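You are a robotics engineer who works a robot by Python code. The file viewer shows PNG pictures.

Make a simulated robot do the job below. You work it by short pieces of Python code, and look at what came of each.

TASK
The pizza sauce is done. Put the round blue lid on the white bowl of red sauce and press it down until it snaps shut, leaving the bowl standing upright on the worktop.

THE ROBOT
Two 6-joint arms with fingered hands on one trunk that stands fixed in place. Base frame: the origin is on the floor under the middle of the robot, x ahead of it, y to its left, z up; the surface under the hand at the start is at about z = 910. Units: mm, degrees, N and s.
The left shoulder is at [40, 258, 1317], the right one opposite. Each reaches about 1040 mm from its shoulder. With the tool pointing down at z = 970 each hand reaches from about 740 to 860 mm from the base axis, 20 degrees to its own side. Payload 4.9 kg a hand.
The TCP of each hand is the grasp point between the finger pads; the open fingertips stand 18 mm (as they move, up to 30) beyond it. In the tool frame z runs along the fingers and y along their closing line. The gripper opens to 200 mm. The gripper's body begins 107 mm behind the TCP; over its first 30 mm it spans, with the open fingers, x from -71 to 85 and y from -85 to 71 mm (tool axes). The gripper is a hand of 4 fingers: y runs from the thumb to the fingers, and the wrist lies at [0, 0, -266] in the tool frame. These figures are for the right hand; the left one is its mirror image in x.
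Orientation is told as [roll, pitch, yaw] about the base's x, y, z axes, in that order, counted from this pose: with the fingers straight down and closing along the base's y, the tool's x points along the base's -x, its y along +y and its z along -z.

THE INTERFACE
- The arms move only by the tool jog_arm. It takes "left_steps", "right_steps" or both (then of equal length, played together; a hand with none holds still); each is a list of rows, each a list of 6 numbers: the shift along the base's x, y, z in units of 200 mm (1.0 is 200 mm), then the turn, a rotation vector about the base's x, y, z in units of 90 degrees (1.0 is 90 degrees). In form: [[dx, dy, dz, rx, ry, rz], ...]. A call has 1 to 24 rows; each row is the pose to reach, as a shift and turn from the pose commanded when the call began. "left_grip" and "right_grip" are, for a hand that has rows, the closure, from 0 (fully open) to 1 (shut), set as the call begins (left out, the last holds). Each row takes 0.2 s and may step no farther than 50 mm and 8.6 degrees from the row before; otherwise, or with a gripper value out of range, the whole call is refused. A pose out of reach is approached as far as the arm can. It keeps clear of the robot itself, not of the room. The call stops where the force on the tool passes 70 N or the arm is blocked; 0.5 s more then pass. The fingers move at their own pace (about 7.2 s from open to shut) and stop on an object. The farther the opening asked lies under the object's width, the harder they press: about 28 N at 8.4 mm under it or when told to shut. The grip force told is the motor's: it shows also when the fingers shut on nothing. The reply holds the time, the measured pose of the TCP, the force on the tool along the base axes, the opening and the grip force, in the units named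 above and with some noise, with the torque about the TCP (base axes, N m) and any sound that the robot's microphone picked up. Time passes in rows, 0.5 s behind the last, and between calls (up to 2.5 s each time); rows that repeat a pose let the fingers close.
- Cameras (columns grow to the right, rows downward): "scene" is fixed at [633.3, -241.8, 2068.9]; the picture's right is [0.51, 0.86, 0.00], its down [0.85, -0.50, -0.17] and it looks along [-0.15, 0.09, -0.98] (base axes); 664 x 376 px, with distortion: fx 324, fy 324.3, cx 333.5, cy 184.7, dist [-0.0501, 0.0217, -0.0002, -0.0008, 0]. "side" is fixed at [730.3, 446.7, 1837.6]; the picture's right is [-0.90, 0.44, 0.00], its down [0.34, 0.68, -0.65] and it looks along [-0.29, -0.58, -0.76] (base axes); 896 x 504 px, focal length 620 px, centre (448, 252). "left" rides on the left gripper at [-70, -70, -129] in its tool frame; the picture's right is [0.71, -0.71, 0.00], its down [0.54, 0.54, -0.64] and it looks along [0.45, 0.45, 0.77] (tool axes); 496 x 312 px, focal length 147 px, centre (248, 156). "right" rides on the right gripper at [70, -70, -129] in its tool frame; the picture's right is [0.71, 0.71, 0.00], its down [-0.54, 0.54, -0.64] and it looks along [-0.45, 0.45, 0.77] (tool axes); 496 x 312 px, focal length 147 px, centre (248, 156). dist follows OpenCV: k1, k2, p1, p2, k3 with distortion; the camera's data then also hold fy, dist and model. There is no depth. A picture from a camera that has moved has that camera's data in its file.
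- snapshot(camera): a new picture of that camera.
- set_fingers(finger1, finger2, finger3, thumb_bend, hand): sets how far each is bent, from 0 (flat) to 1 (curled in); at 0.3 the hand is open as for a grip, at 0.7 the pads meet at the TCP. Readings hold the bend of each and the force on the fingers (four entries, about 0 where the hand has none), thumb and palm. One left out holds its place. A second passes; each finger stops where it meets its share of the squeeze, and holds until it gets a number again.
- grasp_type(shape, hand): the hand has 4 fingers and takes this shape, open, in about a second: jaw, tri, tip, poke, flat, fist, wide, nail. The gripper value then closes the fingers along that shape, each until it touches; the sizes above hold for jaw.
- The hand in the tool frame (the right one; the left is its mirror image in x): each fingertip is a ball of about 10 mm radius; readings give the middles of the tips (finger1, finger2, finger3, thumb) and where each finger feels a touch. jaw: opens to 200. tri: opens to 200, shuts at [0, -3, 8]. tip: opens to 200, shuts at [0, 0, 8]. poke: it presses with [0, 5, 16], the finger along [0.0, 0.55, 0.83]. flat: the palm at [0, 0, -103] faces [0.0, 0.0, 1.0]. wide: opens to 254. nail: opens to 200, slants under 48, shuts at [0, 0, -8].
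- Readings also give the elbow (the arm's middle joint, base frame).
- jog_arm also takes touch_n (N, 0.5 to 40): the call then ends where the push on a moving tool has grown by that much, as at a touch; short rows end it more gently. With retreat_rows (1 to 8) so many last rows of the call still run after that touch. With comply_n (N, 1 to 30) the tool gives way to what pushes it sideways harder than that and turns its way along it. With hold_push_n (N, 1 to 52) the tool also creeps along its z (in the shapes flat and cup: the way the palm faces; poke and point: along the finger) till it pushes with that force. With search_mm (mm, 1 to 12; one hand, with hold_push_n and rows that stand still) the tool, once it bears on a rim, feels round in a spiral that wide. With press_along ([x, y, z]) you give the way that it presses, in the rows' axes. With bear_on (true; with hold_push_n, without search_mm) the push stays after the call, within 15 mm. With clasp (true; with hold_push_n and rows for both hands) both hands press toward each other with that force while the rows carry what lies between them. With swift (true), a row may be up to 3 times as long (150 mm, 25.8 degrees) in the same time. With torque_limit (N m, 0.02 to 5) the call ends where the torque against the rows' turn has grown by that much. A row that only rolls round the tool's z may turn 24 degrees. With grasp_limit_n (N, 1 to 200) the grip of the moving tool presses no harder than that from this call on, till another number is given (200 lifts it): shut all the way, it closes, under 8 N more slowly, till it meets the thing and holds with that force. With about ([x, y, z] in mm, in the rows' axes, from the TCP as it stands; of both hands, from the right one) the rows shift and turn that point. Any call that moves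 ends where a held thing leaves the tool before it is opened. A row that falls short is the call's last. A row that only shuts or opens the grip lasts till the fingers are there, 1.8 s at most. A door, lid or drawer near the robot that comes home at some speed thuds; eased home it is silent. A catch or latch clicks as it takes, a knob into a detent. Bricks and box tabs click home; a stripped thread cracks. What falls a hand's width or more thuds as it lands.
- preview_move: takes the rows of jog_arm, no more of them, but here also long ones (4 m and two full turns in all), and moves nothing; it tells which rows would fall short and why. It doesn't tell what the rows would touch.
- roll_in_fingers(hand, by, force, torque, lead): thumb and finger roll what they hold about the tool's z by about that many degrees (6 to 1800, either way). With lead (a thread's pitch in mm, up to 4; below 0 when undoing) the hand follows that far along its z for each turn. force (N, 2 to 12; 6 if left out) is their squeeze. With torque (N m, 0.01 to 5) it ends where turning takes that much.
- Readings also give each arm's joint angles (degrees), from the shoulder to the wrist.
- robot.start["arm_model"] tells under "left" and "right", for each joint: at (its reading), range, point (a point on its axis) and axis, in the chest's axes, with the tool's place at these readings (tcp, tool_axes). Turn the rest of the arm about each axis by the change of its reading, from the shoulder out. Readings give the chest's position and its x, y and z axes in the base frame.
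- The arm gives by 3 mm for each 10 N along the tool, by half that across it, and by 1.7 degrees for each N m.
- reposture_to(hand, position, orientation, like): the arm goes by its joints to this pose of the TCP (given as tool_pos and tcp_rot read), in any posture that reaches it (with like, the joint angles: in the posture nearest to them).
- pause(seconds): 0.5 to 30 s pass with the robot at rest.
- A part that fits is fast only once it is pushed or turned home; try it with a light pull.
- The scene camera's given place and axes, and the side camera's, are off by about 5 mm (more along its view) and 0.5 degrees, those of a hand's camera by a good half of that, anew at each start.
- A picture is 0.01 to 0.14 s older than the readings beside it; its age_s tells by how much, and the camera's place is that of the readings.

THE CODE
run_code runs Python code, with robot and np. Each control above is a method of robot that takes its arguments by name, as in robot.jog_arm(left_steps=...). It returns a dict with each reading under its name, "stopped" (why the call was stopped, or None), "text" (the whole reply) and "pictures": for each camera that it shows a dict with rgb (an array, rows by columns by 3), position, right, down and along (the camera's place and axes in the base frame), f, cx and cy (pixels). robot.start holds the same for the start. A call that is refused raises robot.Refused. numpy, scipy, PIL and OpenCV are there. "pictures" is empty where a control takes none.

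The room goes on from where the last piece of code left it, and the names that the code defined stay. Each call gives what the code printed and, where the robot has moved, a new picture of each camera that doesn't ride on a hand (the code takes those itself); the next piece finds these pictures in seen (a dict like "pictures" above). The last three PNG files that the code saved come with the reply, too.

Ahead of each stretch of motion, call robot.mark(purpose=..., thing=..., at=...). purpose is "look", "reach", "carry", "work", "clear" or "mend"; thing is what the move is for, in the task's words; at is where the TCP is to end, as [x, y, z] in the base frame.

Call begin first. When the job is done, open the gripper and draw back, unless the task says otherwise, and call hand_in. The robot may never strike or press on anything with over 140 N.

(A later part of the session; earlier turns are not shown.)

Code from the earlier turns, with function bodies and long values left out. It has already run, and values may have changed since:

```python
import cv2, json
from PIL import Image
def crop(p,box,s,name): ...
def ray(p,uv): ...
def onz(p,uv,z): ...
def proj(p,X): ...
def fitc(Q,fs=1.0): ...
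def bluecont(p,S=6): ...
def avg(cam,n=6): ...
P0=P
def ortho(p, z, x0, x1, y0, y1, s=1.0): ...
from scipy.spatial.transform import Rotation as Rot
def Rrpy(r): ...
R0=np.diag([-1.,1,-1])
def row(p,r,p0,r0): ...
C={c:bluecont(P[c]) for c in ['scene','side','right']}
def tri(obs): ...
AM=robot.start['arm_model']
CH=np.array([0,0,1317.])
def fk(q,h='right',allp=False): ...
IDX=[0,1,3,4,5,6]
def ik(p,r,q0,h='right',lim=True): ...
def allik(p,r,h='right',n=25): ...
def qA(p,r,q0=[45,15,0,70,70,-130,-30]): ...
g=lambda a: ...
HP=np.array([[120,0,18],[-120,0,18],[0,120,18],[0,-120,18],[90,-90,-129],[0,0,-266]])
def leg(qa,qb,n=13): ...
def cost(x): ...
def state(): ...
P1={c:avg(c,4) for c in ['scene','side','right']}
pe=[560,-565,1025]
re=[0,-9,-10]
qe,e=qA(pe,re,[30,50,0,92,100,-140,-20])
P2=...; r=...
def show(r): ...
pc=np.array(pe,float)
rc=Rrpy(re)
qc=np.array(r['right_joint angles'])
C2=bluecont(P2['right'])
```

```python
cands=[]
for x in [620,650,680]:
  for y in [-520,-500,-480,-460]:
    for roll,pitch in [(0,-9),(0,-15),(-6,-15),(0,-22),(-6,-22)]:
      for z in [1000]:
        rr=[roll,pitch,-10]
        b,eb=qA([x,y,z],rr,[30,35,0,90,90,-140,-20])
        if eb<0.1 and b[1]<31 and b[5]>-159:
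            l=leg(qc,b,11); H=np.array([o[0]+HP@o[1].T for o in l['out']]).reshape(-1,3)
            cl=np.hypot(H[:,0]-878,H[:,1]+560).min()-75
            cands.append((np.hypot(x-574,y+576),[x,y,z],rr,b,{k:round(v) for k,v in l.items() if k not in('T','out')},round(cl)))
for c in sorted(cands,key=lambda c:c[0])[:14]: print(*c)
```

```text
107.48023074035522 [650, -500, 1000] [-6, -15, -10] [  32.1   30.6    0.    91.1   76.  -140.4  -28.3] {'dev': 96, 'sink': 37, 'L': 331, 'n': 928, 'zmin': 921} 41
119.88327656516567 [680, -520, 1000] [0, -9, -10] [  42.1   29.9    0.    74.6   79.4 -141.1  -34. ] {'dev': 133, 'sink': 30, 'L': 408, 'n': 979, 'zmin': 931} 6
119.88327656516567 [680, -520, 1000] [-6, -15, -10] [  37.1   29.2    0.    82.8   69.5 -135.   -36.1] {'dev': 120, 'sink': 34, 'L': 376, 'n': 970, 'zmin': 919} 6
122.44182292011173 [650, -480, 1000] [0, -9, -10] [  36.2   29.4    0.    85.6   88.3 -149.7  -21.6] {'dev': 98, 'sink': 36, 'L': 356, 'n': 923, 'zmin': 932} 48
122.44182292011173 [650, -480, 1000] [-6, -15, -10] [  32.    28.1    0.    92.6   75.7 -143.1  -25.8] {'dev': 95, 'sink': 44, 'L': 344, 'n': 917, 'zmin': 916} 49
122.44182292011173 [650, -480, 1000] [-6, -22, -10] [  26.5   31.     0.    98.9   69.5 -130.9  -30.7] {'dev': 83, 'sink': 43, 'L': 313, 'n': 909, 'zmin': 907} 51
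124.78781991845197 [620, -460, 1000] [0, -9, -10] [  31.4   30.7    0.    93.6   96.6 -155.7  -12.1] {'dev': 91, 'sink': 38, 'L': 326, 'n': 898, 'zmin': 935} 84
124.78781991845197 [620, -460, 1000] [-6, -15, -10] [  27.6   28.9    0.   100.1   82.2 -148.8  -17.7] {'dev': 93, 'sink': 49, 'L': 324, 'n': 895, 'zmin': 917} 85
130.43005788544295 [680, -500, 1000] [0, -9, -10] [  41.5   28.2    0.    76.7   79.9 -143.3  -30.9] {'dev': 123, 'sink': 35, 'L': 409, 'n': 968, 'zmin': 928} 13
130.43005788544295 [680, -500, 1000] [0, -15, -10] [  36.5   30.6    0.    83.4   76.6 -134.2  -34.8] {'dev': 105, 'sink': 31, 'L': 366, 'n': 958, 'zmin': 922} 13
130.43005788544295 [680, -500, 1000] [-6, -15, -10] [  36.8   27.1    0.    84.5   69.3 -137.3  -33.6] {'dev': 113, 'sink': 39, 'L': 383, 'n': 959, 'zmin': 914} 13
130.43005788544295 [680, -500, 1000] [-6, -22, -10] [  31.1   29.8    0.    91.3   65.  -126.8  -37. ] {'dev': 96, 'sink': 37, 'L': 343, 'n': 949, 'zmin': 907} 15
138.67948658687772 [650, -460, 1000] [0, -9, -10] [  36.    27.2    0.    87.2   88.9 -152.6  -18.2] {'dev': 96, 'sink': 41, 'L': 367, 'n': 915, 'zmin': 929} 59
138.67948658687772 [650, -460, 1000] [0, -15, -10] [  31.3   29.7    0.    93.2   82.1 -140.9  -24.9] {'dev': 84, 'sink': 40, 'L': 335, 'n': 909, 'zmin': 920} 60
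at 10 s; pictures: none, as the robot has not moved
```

```python
pe=[645,-465,1030]; re=[0,-12,-10]
qe,e=qA(pe,re,[30,35,0,90,90,-140,-20]); l=leg(qc,qe,15); print(qe,e,{k:round(v) for k,v in l.items() if k not in('T','out')})
pv=robot.preview_move(right_steps=[row(pe,Rrpy(re),pc,rc)])['text'].split('\n')[0]; print(pv)
assert e<0.1 and qe[1]<31 and qe[5]>-160 and l['zmin']>940 and 'another posture' in pv
robot.mark(purpose='reach',thing='round blue lid',at=[572,-576,932])
try:
    r=robot.reposture_to(hand='right',position=pe,orientation=re,like=[float(v) for v in qe])
    show(r); pc=np.array(pe,float); rc=Rrpy(re)
    S3=r; P3={c:avg(c,4) for c in ['scene','side','right']}
    crop(P3['right'],(0,0,496,312),2,'b.png')
except robot.Refused as ex:
    print('refused',ex)
```

```text
[  35.7   29.9    0.    91.5   93.3 -154.2  -15. ] 4.752868625806992e-13 {'dev': 85, 'sink': 45, 'L': 334, 'n': 904, 'zmin': 948}
right hand would fall short: row 1 (row 1: joint 2 at its end (1 is at the shoulder); short by 18.0 mm and 0.0 degrees; another posture of the arm reaches the last pose)
t: 15.3
right_tool_pos: [640.7, -467.4, 1029.1]
right_tcp_rot: [1.5, -13.2, -10.1]
right_contact_force: [-1.0, 0.4, 0.3]
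right_moment: [0.01, 0.03, -0.03]
right_width: 199.8
right_gripper_force: 0.1
right_shape: jaw
right_bend: [0.3, 0.3, 0.3, 0.3]
right_finger forces: [0.0, 0.0, 0.0, 0.0, 0.0, 0.0]
right_fingertips: [[109.6, 0.0, 7.8], [0.2, 108.6, 7.6], [-110.2, 0.1, 8.1], [-0.5, -110.3, 8.0]]
right_joint angles: [-40.2, 147.9, 0.0, 92.8, 154.6, -39.8, -66.0]
right_elbow: [268.7, -456.6, 1537.7]
at 15 s; pictures: scene, side, b.png
```

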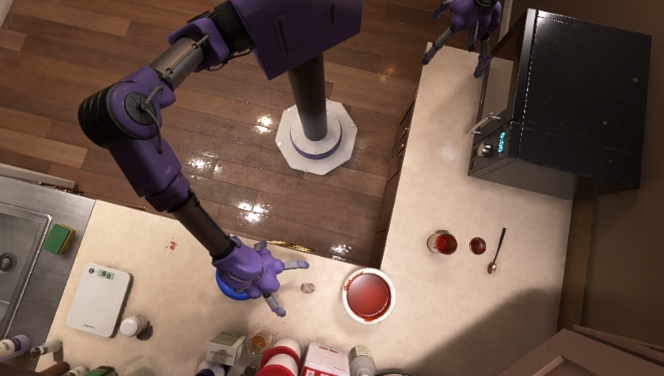

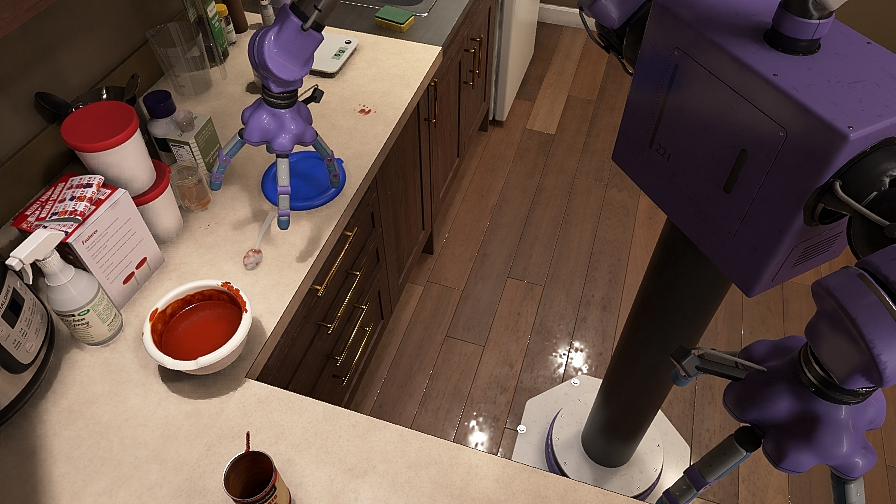

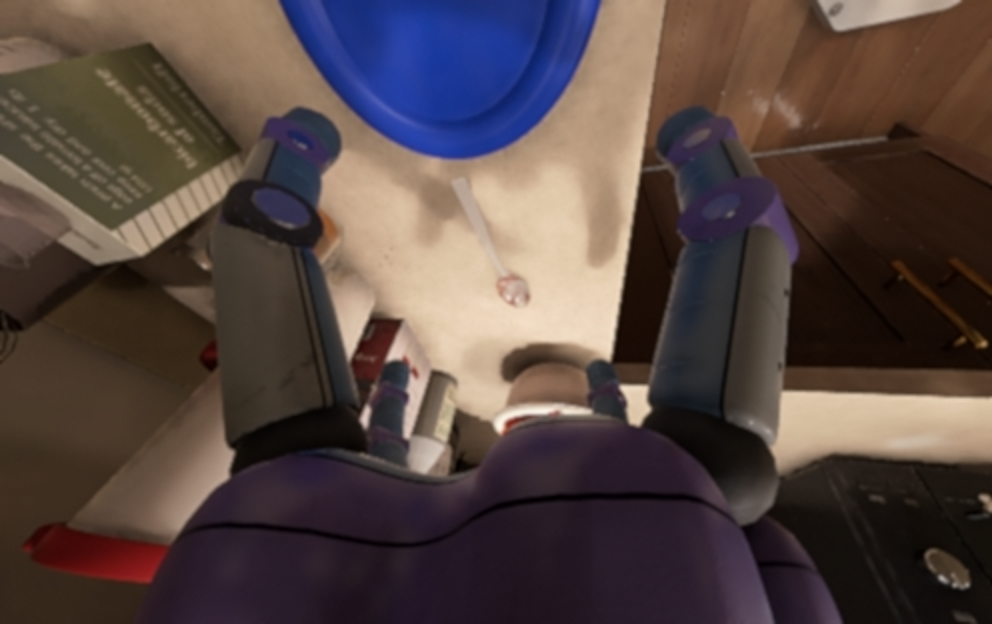

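```python
print(r['stopped'],[k for k in r.keys() if not k.startswith(('left','right'))])
print(robot.preview_move(right_steps=[[0,0,0,0,0,0]])['text'])
print(np.array(pe)+np.array(r['right_fingertips'])@(Rrpy(re).as_matrix()@R0).T)
qc=np.array(r['right_joint angles'])
def fkJ(q):
    m=AM['right']; R=np.eye(3); t=np.zeros(3); ax=[];pt=[]
    for i in IDX:
        a=np.array(m['axis'][i]); a=a/np.linalg.norm(a); p=np.array(m['point'][i]); ax.append(R@a); pt.append(R@p+t)
        Ri=cv2.Rodrigues(a*np.radians(q[i]-m['at'][i]))[0]; t=R@(p-Ri@p)+t; R=R@Ri
    T=R@np.array(m['tcp'])+t; ax=np.array(ax); pt=np.array(pt)
    return T+CH,R@np.array(m['tool_axes']).T,np.r_[np.cross(ax,T-pt).T/1000,ax.T]
RG=np.array(AM['right']['range'])
def dls(q,poses,lam=0.03,w=0.3,it=15):
    q=q.copy(); out=[]
    for p,rr in poses:
        A=rr.as_matrix()@R0
        for _ in range(it):
            T,B,J=fkJ(q); e=np.r_[(p-T)/1000,w*Rot.from_matrix(A@B.T).as_rotvec()]; J=J*np.array([1,1,1,w,w,w])[:,None]
            dq=J.T@np.linalg.solve(J@J.T+lam**2*np.eye(6),e); m=np.abs(dq).max()
            if m>0.2: dq*=0.2/m
            q[IDX]+=np.degrees(dq); q=np.clip(q,RG[:,0],RG[:,1]+0.9*(RG[:,1]>0))
        out.append((q.copy(),np.linalg.norm(fkJ(q)[0]-p)))
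    return out
# how joint 2 answers to each twist at the fold
for p,rr in [([545,-620,1080],[0,-18,-15]),([560,-590,1100],[0,-25,-10]),([520,-640,1060],[0,-12,-15])]:
    poses=[(np.array(pe)+(np.array(p)-pe)*s,Rrpy(np.array(re)+(np.array(rr)-re)*s)) for s in np.linspace(0,1,12)]
    q,e=dls(qc,poses+[poses[-1]]*4)[-1]; T,B,J=fkJ(q); U,S,Vt=np.linalg.svd(J)
    Jp=J.T@np.linalg.inv(J@J.T+0.03**2*np.eye(6))
    print(p,q,round(e,1),'null',np.round(Vt[-1]*10,1),'dq2 per 100mm',np.degrees(Jp[1,:3])*0.1,'per 10deg',Jp[1,3:]*10)
```

```text
None ['stopped', 'text', 't', 'chest position', 'chest axes', 'pictures']
every row is in reach
right fingertips at the last pose, as now bent (base frame): [[541.0, -447.0, 999.0], [666.0, -358.0, 1022.0], [753.0, -484.0, 1045.0], [628.0, -574.0, 1022.0]]
[[ 541.  -446.7  999.6]
 [ 665.2 -358.3 1022.5]
 [ 752.8 -483.9 1045. ]
 [ 628.  -574.  1022.3]]
[545, -620, 1080] [  2.2  90.    0.   99.5 109.8 -90.9 -37.8] 2.7 null [ 4.3 -5.5 -0.  -1.8 -6.6  2. ] dq2 per 100mm [-1.3  2.7  8.8] per 10deg [-2.6  4.9 -2.3]
[560, -590, 1100] [  3.7  90.    0.  103.9 105.5 -86.  -39.6] 10.0 null [-4.1  5.7  0.   1.7  6.7 -1.7] dq2 per 100mm [-1.8  2.8  8.6] per 10deg [-2.8  5.  -2.6]
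[520, -640, 1060] [  0.4  90.    0.   95.5 114.7 -95.5 -40.2] 3.0 null [ 4.5 -5.3 -0.  -2.  -6.5  2.4] dq2 per 100mm [-0.8  2.5  8.9] per 10deg [-2.4  4.8 -2. ]
at 15 s; pictures: scene, side
```

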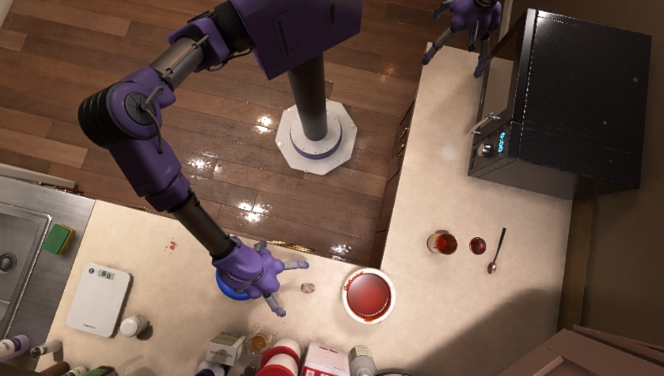

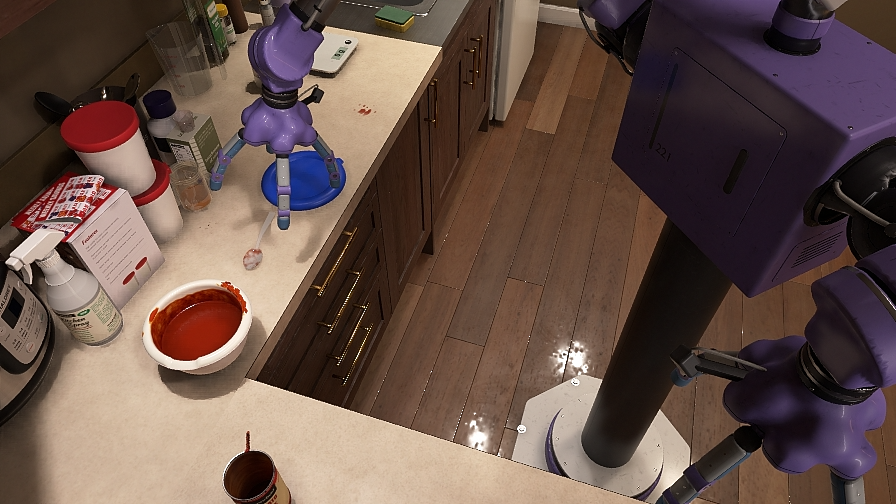

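```python
from scipy.interpolate import PchipInterpolator
def path(way,ns):
    # way: list of (pos,rpy); ns: rows per stretch -> smooth list of (pos,Rot)
    t=np.r_[0,np.cumsum(ns)]; W=np.array([np.r_[p,rr] for p,rr in way],float)
    f=PchipInterpolator(t,W,axis=0)
    return [(f(k)[:3],Rrpy(f(k)[3:])) for k in range(1,t[-1]+1)]
def rows_of(ps): return [[float(v) for v in row(p,rr,pc,rc)] for p,rr in ps]
def foldgap(p,rr):
    # >0: the wrist lies that far beyond the fold
    w=np.array(p)+rr.apply([0,0,266.]); d=np.linalg.norm(w-[40,-258.1,1317])
    qq=np.linspace(30,144,58); W=np.array([fk(np.array([0,90,0,a,0,0,0]),allp=True)[2][5] for a in qq]) if 'FW' not in globals() else FW
    globals()['FW']=W; D=np.linalg.norm(W-[40,-258.1,1317],axis=1)
    return np.interp(d,D[::-1],W[::-1,1])-w[1]
cur=(pe,re)
tail=[(np.array([660,-480,1010.]),Rrpy([0,-9,-8])),(np.array([760,-360,1045.]),Rrpy([0,-9,-4])),(np.array([840,-232,1045.]),Rrpy([0,-9,0]))]
for top,mid in [(([540,-600,1110],[0,-15,-12]),([545,-610,1060],[0,-13,-12])),
                (([535,-610,1110],[0,-16,-12]),([545,-610,1060],[0,-13,-12])),
                (([530,-620,1110],[0,-17,-12]),([540,-620,1060],[0,-15,-12])),
                (([530,-625,1120],[0,-18,-12]),([535,-625,1060],[0,-17,-12])),
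                (([520,-630,1120],[0,-19,-12]),([535,-620,1060],[0,-16,-12]))]:
    ps=path([cur,top,mid,([566,-580,1000],[0,-9,-10])],[9,3,3])
    print([round(foldgap(*a)) for a in ps])
    for lam,it in [(0.01,30),(0.03,15),(0.05,30),(0.1,10)]:
        print('   ',lam,it,[round(o[0][1]) for o in dls(qc,ps,lam,0.25,it)])
    print('   ',robot.preview_move(right_steps=rows_of(ps+tail))['text'].split('\n')[0])
```

```text
[-152, -115, -84, -60, -41, -26, -16, -10, -7, -8, -12, -19, -30, -49, -74]
    0.01 30 [144, 138, 131, 125, 119, 113, 108, 104, 102, 102, 105, 109, 113, 120, 126]
    0.03 15 [144, 138, 131, 125, 119, 113, 108, 104, 102, 102, 105, 109, 113, 120, 126]
    0.05 30 [144, 138, 131, 125, 119, 113, 108, 104, 102, 102, 105, 109, 113, 120, 126]
    0.1 10 [144, 138, 131, 125, 119, 114, 109, 106, 104, 103, 103, 106, 112, 119, 126]
    every row is in reach
[-146, -105, -72, -46, -27, -12, -3, 3, 5, 1, -7, -19, -32, -51, -74]
    0.01 30 [143, 135, 128, 120, 113, 106, 97, 90, 90, 90, 78, 71, 66, 60, 54]
    0.03 15 [143, 135, 128, 120, 113, 106, 97, 91, 90, 90, 78, 71, 66, 60, 54]
    0.05 30 [143, 135, 128, 120, 113, 106, 98, 92, 90, 90, 79, 71, 66, 60, 54]
    0.1 10 [143, 135, 128, 121, 114, 108, 103, 99, 97, 95, 95, 96, 103, 118, 126]
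    right hand would fall short: row 8, 9 (row 8: the arm can't take that pose from this posture; short by 3.0 mm and 0.0 degrees; another posture of the arm reaches the last pose)
[-143, -99, -64, -37, -17, -2, 8, 14, 16, 14, 8, -2, -17, -42, -74]
    0.01 30 [142, 134, 126, 117, 108, 96, 94, 94, 94, 93, 94, 96, 108, 117, 126]
    0.03 15 [142, 134, 126, 117, 108, 97, 90, 90, 90, 90, 90, 86, 72, 63, 54]
    0.05 30 [142, 134, 126, 117, 108, 97, 90, 90, 90, 90, 90, 86, 72, 63, 54]
    0.1 10 [142, 134, 126, 118, 110, 103, 98, 94, 92, 91, 89, 87, 82, 68, 55]
    right hand would fall short: row 7, 8, 9, 10, 11 (row 7: the arm can't take that pose from this posture; short by 10.0 mm and 0.0 degrees; another posture of the arm reaches the last pose)
[-144, -101, -65, -38, -16, 0, 11, 18, 20, 20, 19, 14, -1, -31, -74]
    0.01 30 [142, 134, 126, 117, 108, 91, 96, 96, 96, 94, 92, 96, 95, 114, 126]
    0.03 15 [142, 134, 126, 117, 108, 94, 90, 90, 90, 90, 90, 90, 87, 66, 54]
    0.05 30 [142, 134, 126, 117, 108, 95, 90, 90, 90, 90, 90, 90, 87, 66, 54]
    0.1 10 [142, 134, 126, 118, 110, 102, 97, 93, 92, 90, 89, 88, 86, 76, 56]
    right hand would fall short: row 7, 8, 9, 10, 11, 12 (row 7: the arm can't take that pose from this posture; short by 13.0 mm and 0.0 degrees; another posture of the arm reaches the last pose)
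[-134, -85, -47, -18, 3, 18, 28, 34, 36, 32, 23, 9, -10, -38, -74]
    0.01 30 [141, 131, 121, 109, 90, 84, 85, 85, 85, 84, 83, 85, 76, 64, 54]
    0.03 15 [141, 131, 121, 109, 91, 90, 90, 90, 90, 90, 90, 90, 76, 64, 54]
    0.05 30 [141, 131, 121, 109, 92, 90, 90, 90, 90, 90, 90, 90, 76, 64, 54]
    0.1 10 [141, 131, 121, 111, 102, 95, 92, 91, 90, 90, 89, 87, 84, 71, 55]
    right hand would fall short: row 6, 7, 8, 9, 10, 11, 12 (row 6: the arm can't take that pose from this posture; short by 21.0 mm and 1.0 degrees; another posture of the arm reaches the last pose)
at 15 s; pictures: scene, side
```

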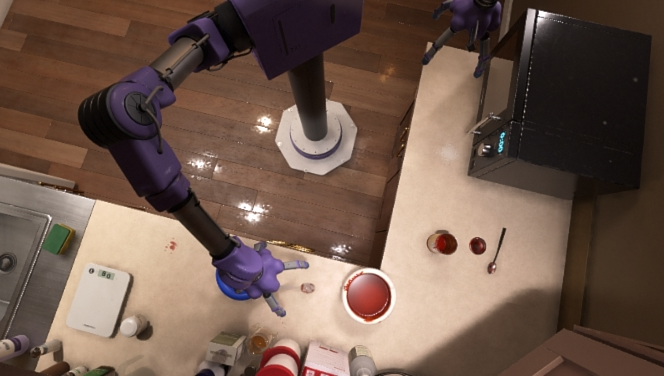

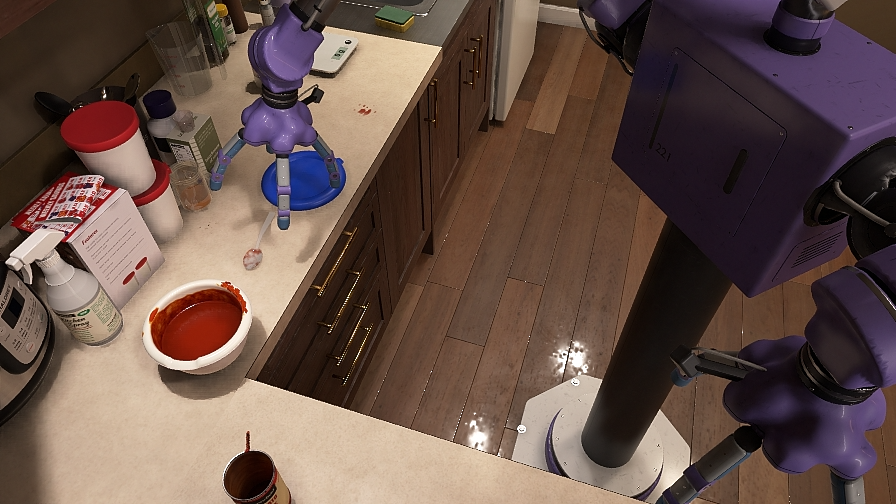

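```python
def go(ps,**kw):
    global pc,rc,r
    r=robot.jog_arm(right_steps=rows_of(ps),**kw); pc,rc=np.array(ps[-1][0],float),ps[-1][1]; show(r); return r
ps=path([cur,([536,-606,1112],[0,-16,-12]),([544,-612,1060],[0,-14,-12]),([566,-578,990],[0,-9,-10])],[9,3,4])
print([round(foldgap(*a)) for a in ps])
pv=robot.preview_move(right_steps=rows_of(ps+tail))['text'].split('\n')[0]; print(pv)
assert 'every row' in pv
robot.mark(purpose='mend',thing='round blue lid',at=[566,-578,990])
go(ps)
S4=r; P4={c:avg(c,4) for c in ['scene','side','right']}
crop(P4['right'],(0,0,496,312),2,'b.png')
```

```text
[-148, -108, -75, -50, -30, -16, -5, 1, 3, 1, -4, -12, -23, -37, -54, -76]
right hand would fall short: row 9 (row 9: the arm can't take that pose from this posture; short by 6.0 mm and 0.0 degrees; another posture of the arm reaches the last pose)
Traceback (most recent call last):
  File "code19", line 8, in <module>
    assert 'every row' in pv
           ^^^^^^^^^^^^^^^^^
AssertionError
at 15 s; pictures: scene, side
```

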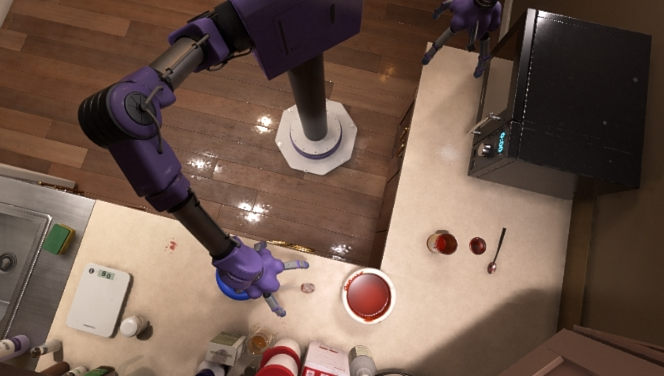

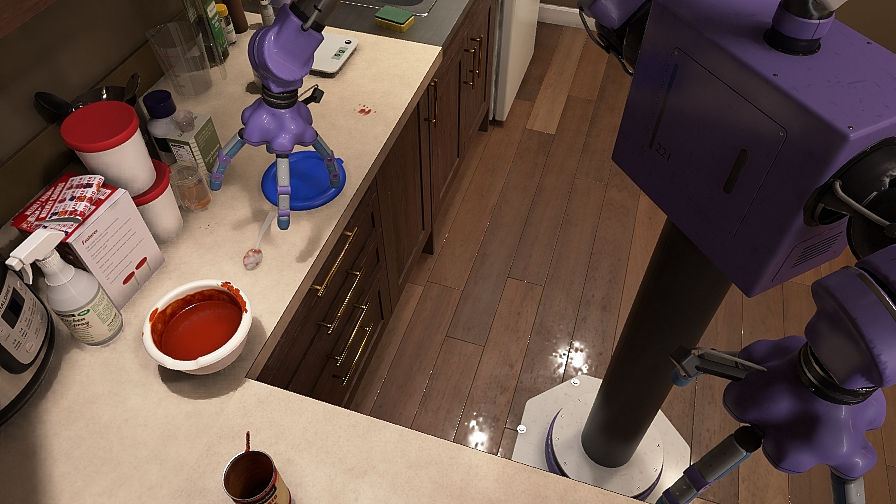

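```python
for dy in [30,20,12,8,5,3,0,-3,-6]:
    ps=path([cur,([536,-606+dy,1112],[0,-16,-12]),([544,-612+dy,1060],[0,-14,-12]),([566,-578,990],[0,-9,-10])],[9,3,4])
    print(dy,max(round(foldgap(*a)) for a in ps),robot.preview_move(right_steps=rows_of(ps+tail))['text'].split('\n')[0][:130])
```

```text
30 -2 every row is in reach
20 0 every row is in reach
12 1 every row is in reach
8 2 every row is in reach
5 2 right hand would fall short: row 9 (row 9: the arm can't take that pose from this posture; short by 4.0 mm and 0.0 degrees; anothe
3 3 every row is in reach
0 3 right hand would fall short: row 9 (row 9: the arm can't take that pose from this posture; short by 6.0 mm and 0.0 degrees; anothe
-3 3 right hand would fall short: row 9 (row 9: the arm can't take that pose from this posture; short by 6.0 mm and 0.0 degrees; anothe
-6 4 right hand would fall short: row 9 (row 9: the arm can't take that pose from this posture; short by 7.0 mm and 0.0 degrees; anothe
at 15 s; pictures: scene, side
```

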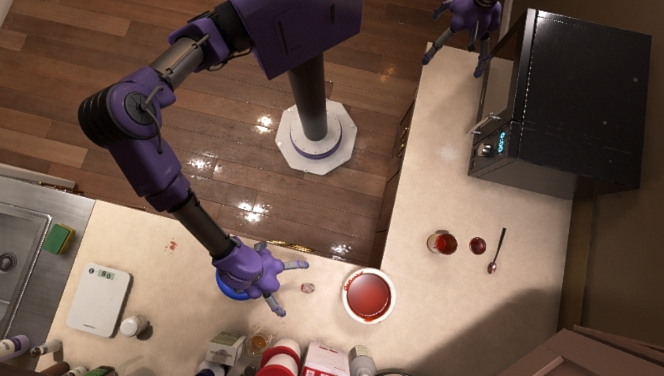

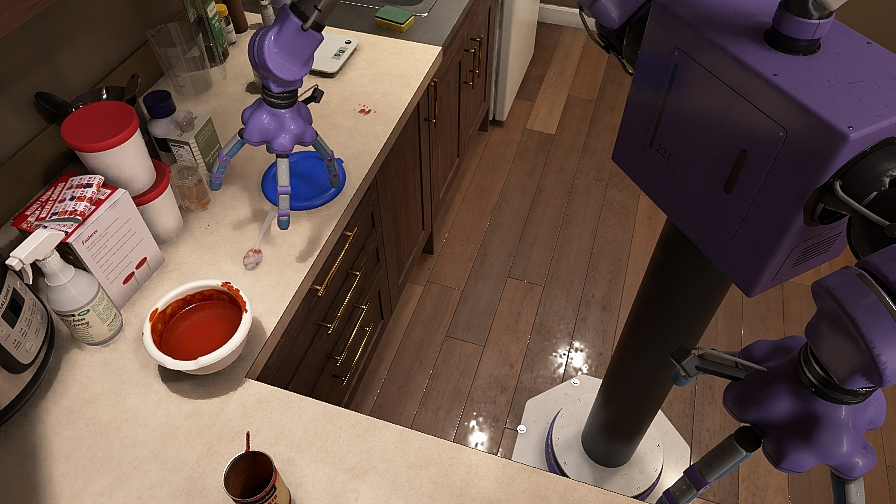

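```python
best=[]
for tp,mp,mx in [(-16,-16,540),(-16,-17,536),(-17,-17,538),(-17,-18,534),(-18,-17,538)]:
    ps=path([cur,([536,-598,1120],[0,tp,-12]),([mx,-608,1055],[0,mp,-12]),([566,-578,990],[0,-9,-10])],[9,4,5])
    ends=[round(dls(qc,ps,lam,0.25,it)[-1][0][1]) for lam,it in [(0.01,30),(0.02,6),(0.03,15),(0.05,30),(0.05,6),(0.1,10)]]
    pv=robot.preview_move(right_steps=rows_of(ps+tail))['text'].split('\n')[0]
    print(tp,mp,mx,[round(foldgap(*a)) for a in ps],ends,pv[:120])
    if '21' not in pv.split('(')[0]: best.append((sum(e<90 for e in ends)+0.5*('every row' in pv),ps))
sc,ps=max(best,key=lambda b:b[0]); print(sc); assert sc>=5
robot.mark(purpose='mend',thing='round blue lid',at=[566,-578,990])
go(ps)
S4=r; P4={c:avg(c,4) for c in ['scene','side','right']}
crop(P4['right'],(0,0,496,312),2,'b.png')
```

```text
-16 -16 540 [-154, -116, -85, -59, -38, -21, -10, -2, 1, 2, 3, 3, 2, -3, -15, -31, -52, -76] [54, 54, 54, 54, 54, 54] right hand would fall short: row 11, 12 (row 11: the arm can't take that pose from this posture; short by 9.0 mm and 0.0
-16 -17 536 [-156, -119, -88, -63, -42, -25, -12, -4, 1, 4, 8, 11, 11, 7, -5, -23, -47, -76] [126, 54, 54, 54, 54, 54] right hand would fall short: row 10, 11, 12, 13, 14 (row 10: the arm can't take that pose from this posture; short by 8.
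-17 -17 538 [-153, -115, -83, -56, -34, -17, -5, 3, 6, 7, 9, 10, 9, 4, -8, -26, -49, -76] [54, 54, 54, 54, 54, 54] right hand would fall short: row 9, 10, 11, 12, 13, 14 (row 9: the arm can't take that pose from this posture; short by 
-17 -18 534 [-155, -118, -87, -61, -39, -22, -9, 0, 6, 10, 14, 17, 18, 13, 1, -19, -45, -76] [54, 54, 54, 54, 54, 54] right hand would fall short: row 9, 10, 11, 12, 13, 14, 15 (row 9: the arm can't take that pose from this posture; short
-18 -17 538 [-151, -112, -79, -51, -29, -12, 0, 8, 10, 12, 12, 12, 9, 2, -10, -28, -50, -76] [54, 54, 54, 54, 54, 54] right hand would fall short: row 8, 9, 10, 11, 12, 13, 14 (row 8: the arm can't take that pose from this posture; short 
6.0
t: 18.2
right_tool_pos: [539.2, -604.4, 1084.4]
right_tcp_rot: [0.1, -15.8, -12.0]
right_contact_force: [0.0, 0.5, -0.7]
right_moment: [-0.07, -0.03, 0.02]
right_width: 199.8
right_gripper_force: 0.0
right_shape: jaw
right_bend: [0.3, 0.3, 0.3, 0.3]
right_finger forces: [0.1, 0.0, 0.1, 0.1, 0.1, 0.0]
right_fingertips: [[109.6, 0.0, 7.8], [0.2, 108.6, 7.6], [-110.2, 0.1, 8.1], [-0.5, -110.3, 8.0]]
right_joint angles: [2.8, 90.3, 0.0, 100.6, 112.7, -93.4, -39.0]
right_elbow: [71.7, -631.3, 1320.9]
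right hand out of reach, approached as far as the arm can: row 12 (row 12: the arm can't take that pose from this posture; short by 11.0 mm and 0.0 degrees)
right joints allow a turn about the tool's z of: [210.0, -130.0]
at 18 s; pictures: scene, side, b.png
```

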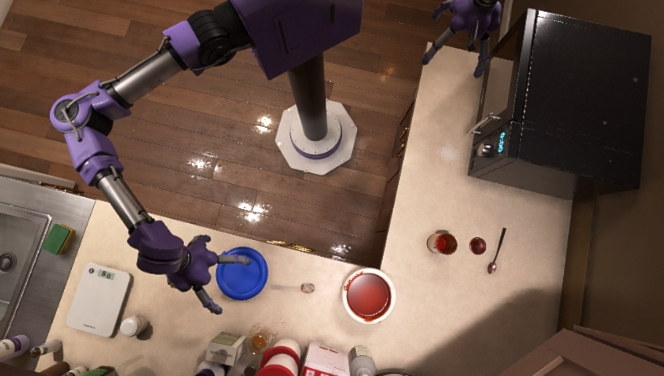

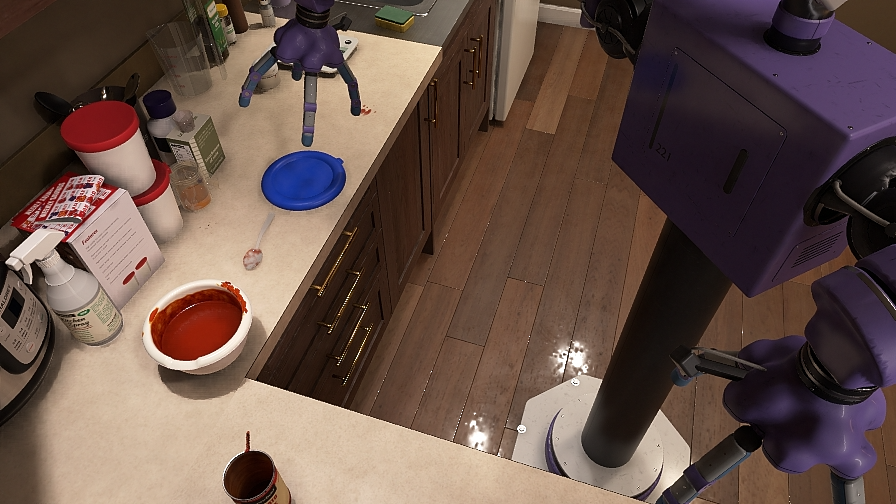

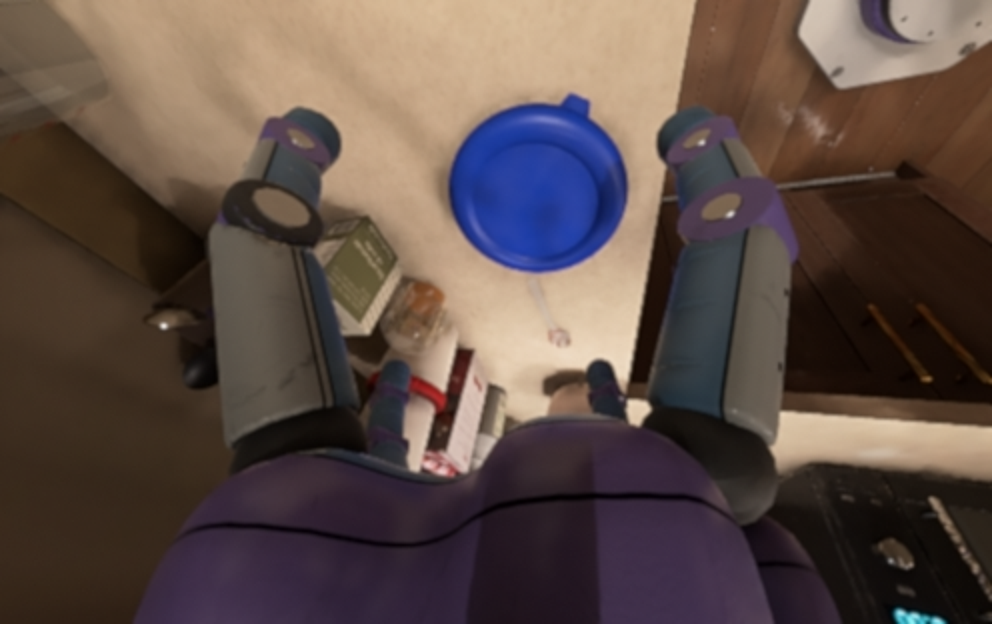

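```python
import ast
def cmdpose(rr):
    # the pose now commanded, from a preview of no move
    t=robot.preview_move(right_steps=[[0,0,0,0,0,0]])['text']
    W=np.array(ast.literal_eval([l for l in t.split('\n') if 'fingertips' in l][0].split(': ')[-1])); F=np.array(rr['right_fingertips'])
    A,_=Rot.align_vectors(W-W.mean(0),F-F.mean(0)); return W.mean(0)-A.apply(F.mean(0)),Rot.from_matrix(A.as_matrix()@R0).as_euler('xyz',degrees=True)
cp,cr=cmdpose(r); print(cp,cr,[ (a[0],a[1].as_euler('xyz',degrees=True)) for a in ps[10:12]])
pc,rc=cp,Rrpy(cr); qc=np.array(r['right_joint angles'])
ps=path([(cp,cr),([546,-598,1040],[0,-14,-11.5]),([567,-577,985],[0,-9,-10])],[3,5])
print([round(foldgap(*a)) for a in ps])
for lam,it in [(0.01,30),(0.02,6),(0.05,6),(0.1,10)]: print([round(o[0][1]) for o in dls(qc,ps,lam,0.25,it)])
pv=robot.preview_move(right_steps=rows_of(ps+tail))['text'].split('\n')[0]; print(pv)
assert 'every row' in pv
robot.mark(purpose='reach',thing='round blue lid',at=[572,-576,932])
go(ps)
```

```text
[ 539.3 -605.4 1083.5] [ -0.1 -15.9 -12. ] [(array([ 537.2, -605. , 1094.8]), array([  0., -16., -12.])), (array([ 538.5, -607.2, 1073.3]), array([  0., -16., -12.]))]
[-3, -9, -16, -25, -36, -48, -62, -78]
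[82, 77, 72, 68, 64, 60, 57, 53]
[87, 77, 72, 68, 64, 60, 57, 53]
[89, 85, 77, 69, 64, 60, 57, 53]
[89, 87, 82, 75, 66, 61, 57, 53]
every row is in reach
t: 20.1
right_tool_pos: [566.3, -577.0, 984.8]
right_tcp_rot: [0.1, -8.7, -10.2]
right_contact_force: [-0.1, -0.6, -0.4]
right_moment: [0.02, 0.0, -0.02]
right_width: 199.8
right_gripper_force: 0.1
right_shape: jaw
right_bend: [0.3, 0.3, 0.3, 0.3]
right_finger forces: [0.1, 0.0, 0.1, 0.0, 0.1, 0.1]
right_fingertips: [[109.6, 0.0, 7.8], [0.2, 108.6, 7.6], [-110.2, 0.1, 8.1], [-0.5, -110.3, 8.0]]
right_joint angles: [20.8, 52.8, 0.0, 91.9, 98.7, -130.0, -31.7]
right_elbow: [151.8, -553.5, 1119.8]
right joints allow a turn about the tool's z of: [200.0, -140.0]
at 20 s; pictures: scene, side
```

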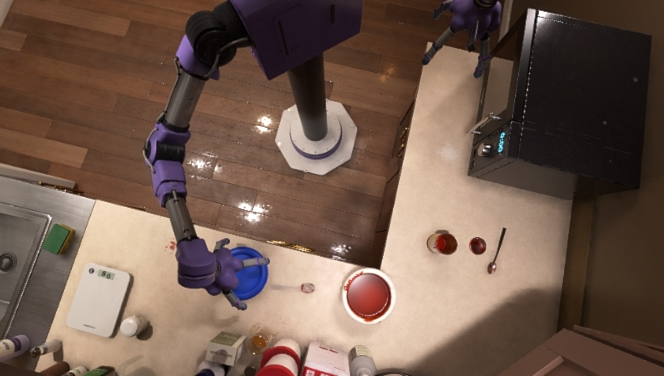

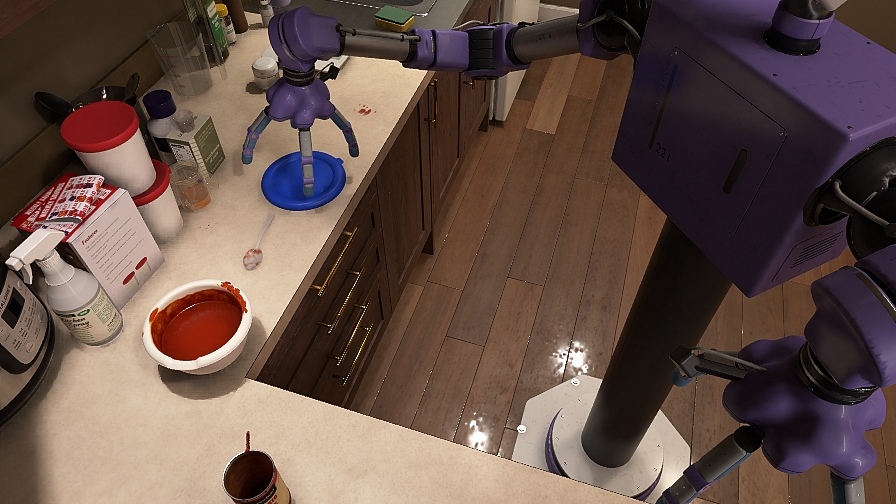

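```python
S5=r; P5={c:avg(c,4) for c in ['scene','side','right']}
robot.mark(purpose='reach',thing='round blue lid',at=[572,-576,932])
r=robot.grasp_type(shape='tip',hand='right'); show(r)
S6=r; P6={c:avg(c,4) for c in ['scene','side','right']}
C6=bluecont(P6['right']); C4=bluecont(P4['right'])
for z in [910,914,918,922]:
    print(z,[fitc(onz(p,c,z))[0] for p,c in [(P6['right'],C6),(P2['right'],C2),(P4['right'],C4),(P0['right'],C['right'])]])
def tips(s): return np.array(s['right_tool_pos'])+np.array(s['right_fingertips'])@(Rrpy(s['right_tcp_rot']).as_matrix()@R0).T
def sphere_outline(p,c,rad=10):
    d=c-p['position']; d/=np.linalg.norm(d); u=np.cross(d,[0,0,1.]); u/=np.linalg.norm(u); v=np.cross(d,u); a=np.linspace(0,2*np.pi,40)
    return c+rad*(np.cos(a)[:,None]*u+np.sin(a)[:,None]*v)
def circ(c,R,z,n=120):
    a=np.linspace(0,2*np.pi,n); return np.c_[c[0]+R*np.cos(a),c[1]+R*np.sin(a),np.full(n,z)]
def overlay(p,box,s,curves,name):
    im=np.array(Image.fromarray(p['rgb']).crop(box).resize(((box[2]-box[0])*s,(box[3]-box[1])*s),Image.BICUBIC))
    for X in curves:
        for u in (proj(p,X)+0.5-box[:2])*s: cv2.circle(im,(int(u[0]),int(u[1])),1,(0,255,0),-1)
    Image.fromarray(im).save(name)
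overlay(P6['right'],(60,0,440,250),3,[sphere_outline(P6['right'],t) for t in tips(r)],'a.png')
overlay(P6['side'],(220,100,390,220),6,[sphere_outline(P6['side'],t) for t in tips(r)],'b.png')
```

```text
t: 21.0
right_tool_pos: [566.2, -577.1, 985.2]
right_tcp_rot: [-0.1, -8.8, -10.3]
right_contact_force: [-0.4, 0.3, -0.3]
right_moment: [0.0, -0.04, 0.01]
right_width: 199.8
right_gripper_force: 0.1
right_shape: tip
right_bend: [0.0, 0.3, 0.0, 0.3]
right_finger forces: [0.1, 0.0, 0.0, 0.0, 0.0, 0.0]
right_fingertips: [[141.8, -0.2, -8.6], [0.2, 108.6, 7.6], [-140.4, -0.2, -9.2], [-0.5, -110.3, 8.0]]
right_joint angles: [20.7, 52.8, 0.0, 92.0, 98.6, -129.9, -31.7]
right_elbow: [152.0, -553.0, 1118.5]
910 [array([ 578.1, -575.9,   90. ]), array([ 578. , -574.2,   90.7]), array([ 579.4, -575.4,   90. ]), array([ 575. , -575.5,   89. ])]
914 [array([ 575.8, -577.1,   88.1]), array([ 575.9, -575. ,   89.1]), array([ 577.2, -576.5,   88.7]), array([ 573.3, -575.6,   88.2])]
918 [array([ 573.5, -578.2,   86.2]), array([ 573.9, -575.7,   87.5]), array([ 575. , -577.6,   87.5]), array([ 571.5, -575.7,   87.3])]
922 [array([ 571.2, -579.4,   84.4]), array([ 571.8, -576.5,   86. ]), array([ 572.8, -578.7,   86.2]), array([ 569.8, -575.9,   86.5])]
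at 21 s; pictures: scene, side, a.png, b.png
```

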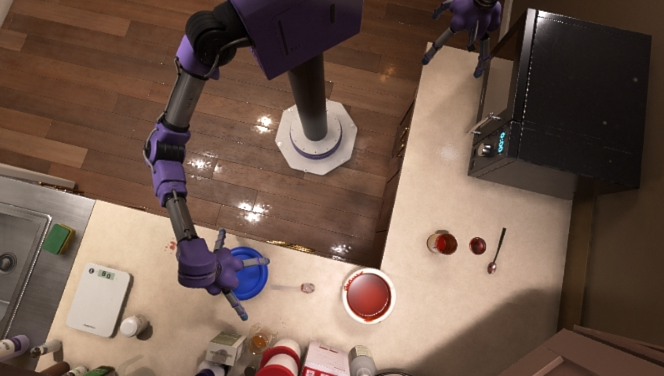

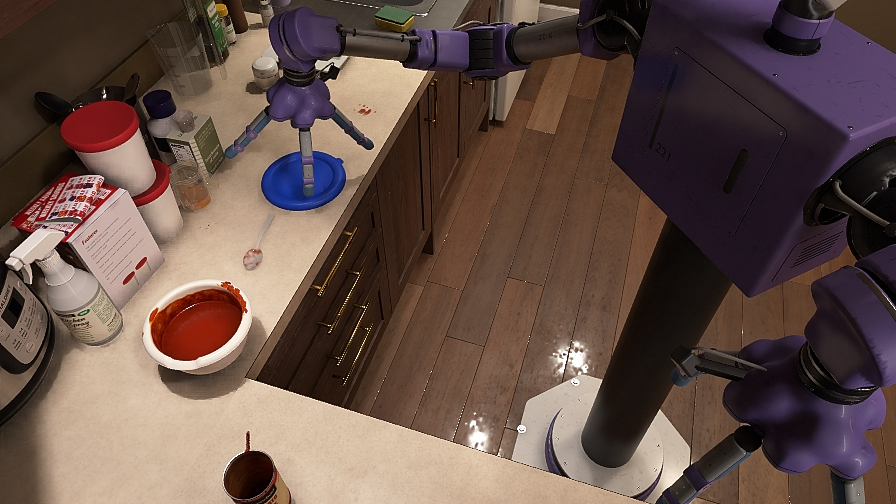

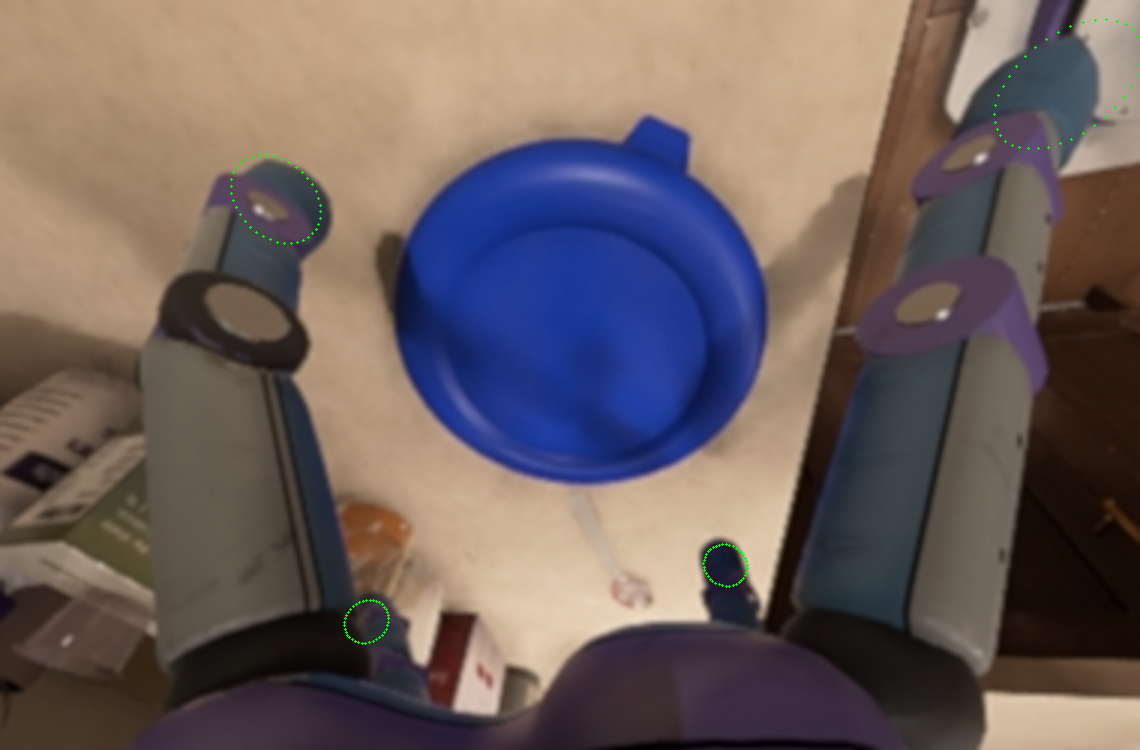

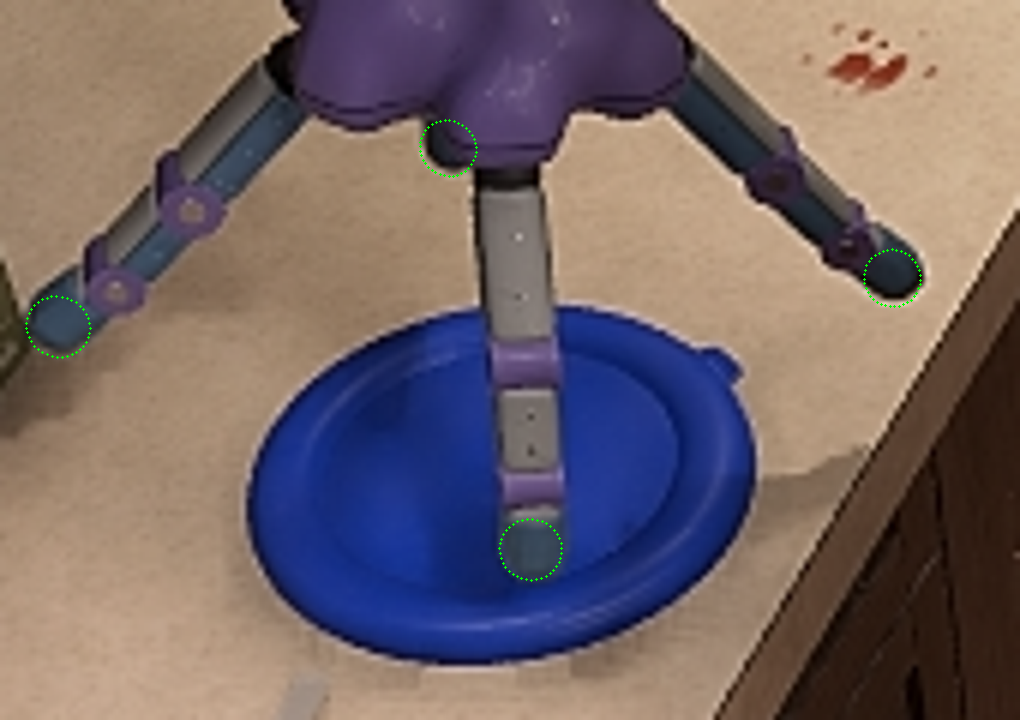

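```python
def line(p,rr,n,ease=True):
    p=np.array(p,float); r1=Rrpy(rr); d=(r1*rc.inv()).as_rotvec()
    ss=[(k/n) for k in range(1,n+1)]
    if ease: ss=[0.5-0.5*np.cos(np.pi*s) for s in ss]
    return [(pc+(p-pc)*s,Rot.from_rotvec(d*s)*rc) for s in ss]
robot.mark(purpose='reach',thing='round blue lid',at=[572,-576,932])
go(line([572.5,-576.2,943],[0,-8.5,-10],4))
go(line([572.5,-576.2,927],[0,-8.5,-10],8,False),touch_n=2.5)
print(tips(r))
S7=r; P7={c:avg(c,4) for c in ['scene','side','right']}
overlay(P7['right'],(60,0,440,250),3,[],'a.png')
overlay(P7['side'],(220,110,390,230),6,[],'b.png')
```

```text
t: 22.1
right_tool_pos: [573.8, -577.0, 943.8]
right_tcp_rot: [0.1, -8.5, -9.7]
right_contact_force: [0.6, -0.1, -0.1]
right_moment: [-0.01, 0.03, -0.02]
right_width: 199.4
right_gripper_force: 0.1
right_shape: tip
right_bend: [0.0, 0.3, 0.0, 0.3]
right_finger forces: [0.0, 0.0, 0.0, 0.0, 0.1, 0.1]
right_fingertips: [[144.2, -0.4, -11.3], [0.2, 108.6, 7.6], [-143.2, 0.3, -11.4], [-0.5, -110.3, 8.0]]
right_joint angles: [19.1, 49.6, 0.0, 89.4, 91.9, -124.8, -37.4]
right_elbow: [150.1, -540.8, 1096.1]
right joints allow a turn about the tool's z of: [210.0, -130.0]
t: 24.5
right_tool_pos: [573.2, -578.0, 927.8]
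right_tcp_rot: [0.0, -8.5, -9.7]
right_contact_force: [0.0, -0.2, 0.3]
right_moment: [0.0, -0.01, -0.01]
right_width: 199.4
right_gripper_force: 0.0
right_shape: tip
right_bend: [0.0, 0.3, 0.0, 0.3]
right_finger forces: [0.1, 0.1, 0.0, 0.1, 0.0, 0.0]
right_fingertips: [[147.2, 0.0, -13.3], [0.2, 108.6, 7.6], [-143.2, 0.3, -11.4], [-0.5, -110.3, 8.0]]
right_joint angles: [18.1, 48.8, 0.0, 88.6, 89.6, -122.5, -39.3]
right_elbow: [149.6, -538.7, 1092.6]
right joints allow a turn about the tool's z of: [210.0, -130.0]
stopped in row 8 (right hand): the force on the tool changed by as much as was asked; the commanded pose now lies on the row's line, as far along as the tool got
[[ 427.8 -553.1  919.2]
 [ 592.4 -471.1  920.3]
 [ 711.2 -601.3  960.2]
 [ 556.3 -687.   920. ]]
at 25 s; pictures: scene, side, a.png, b.png
```

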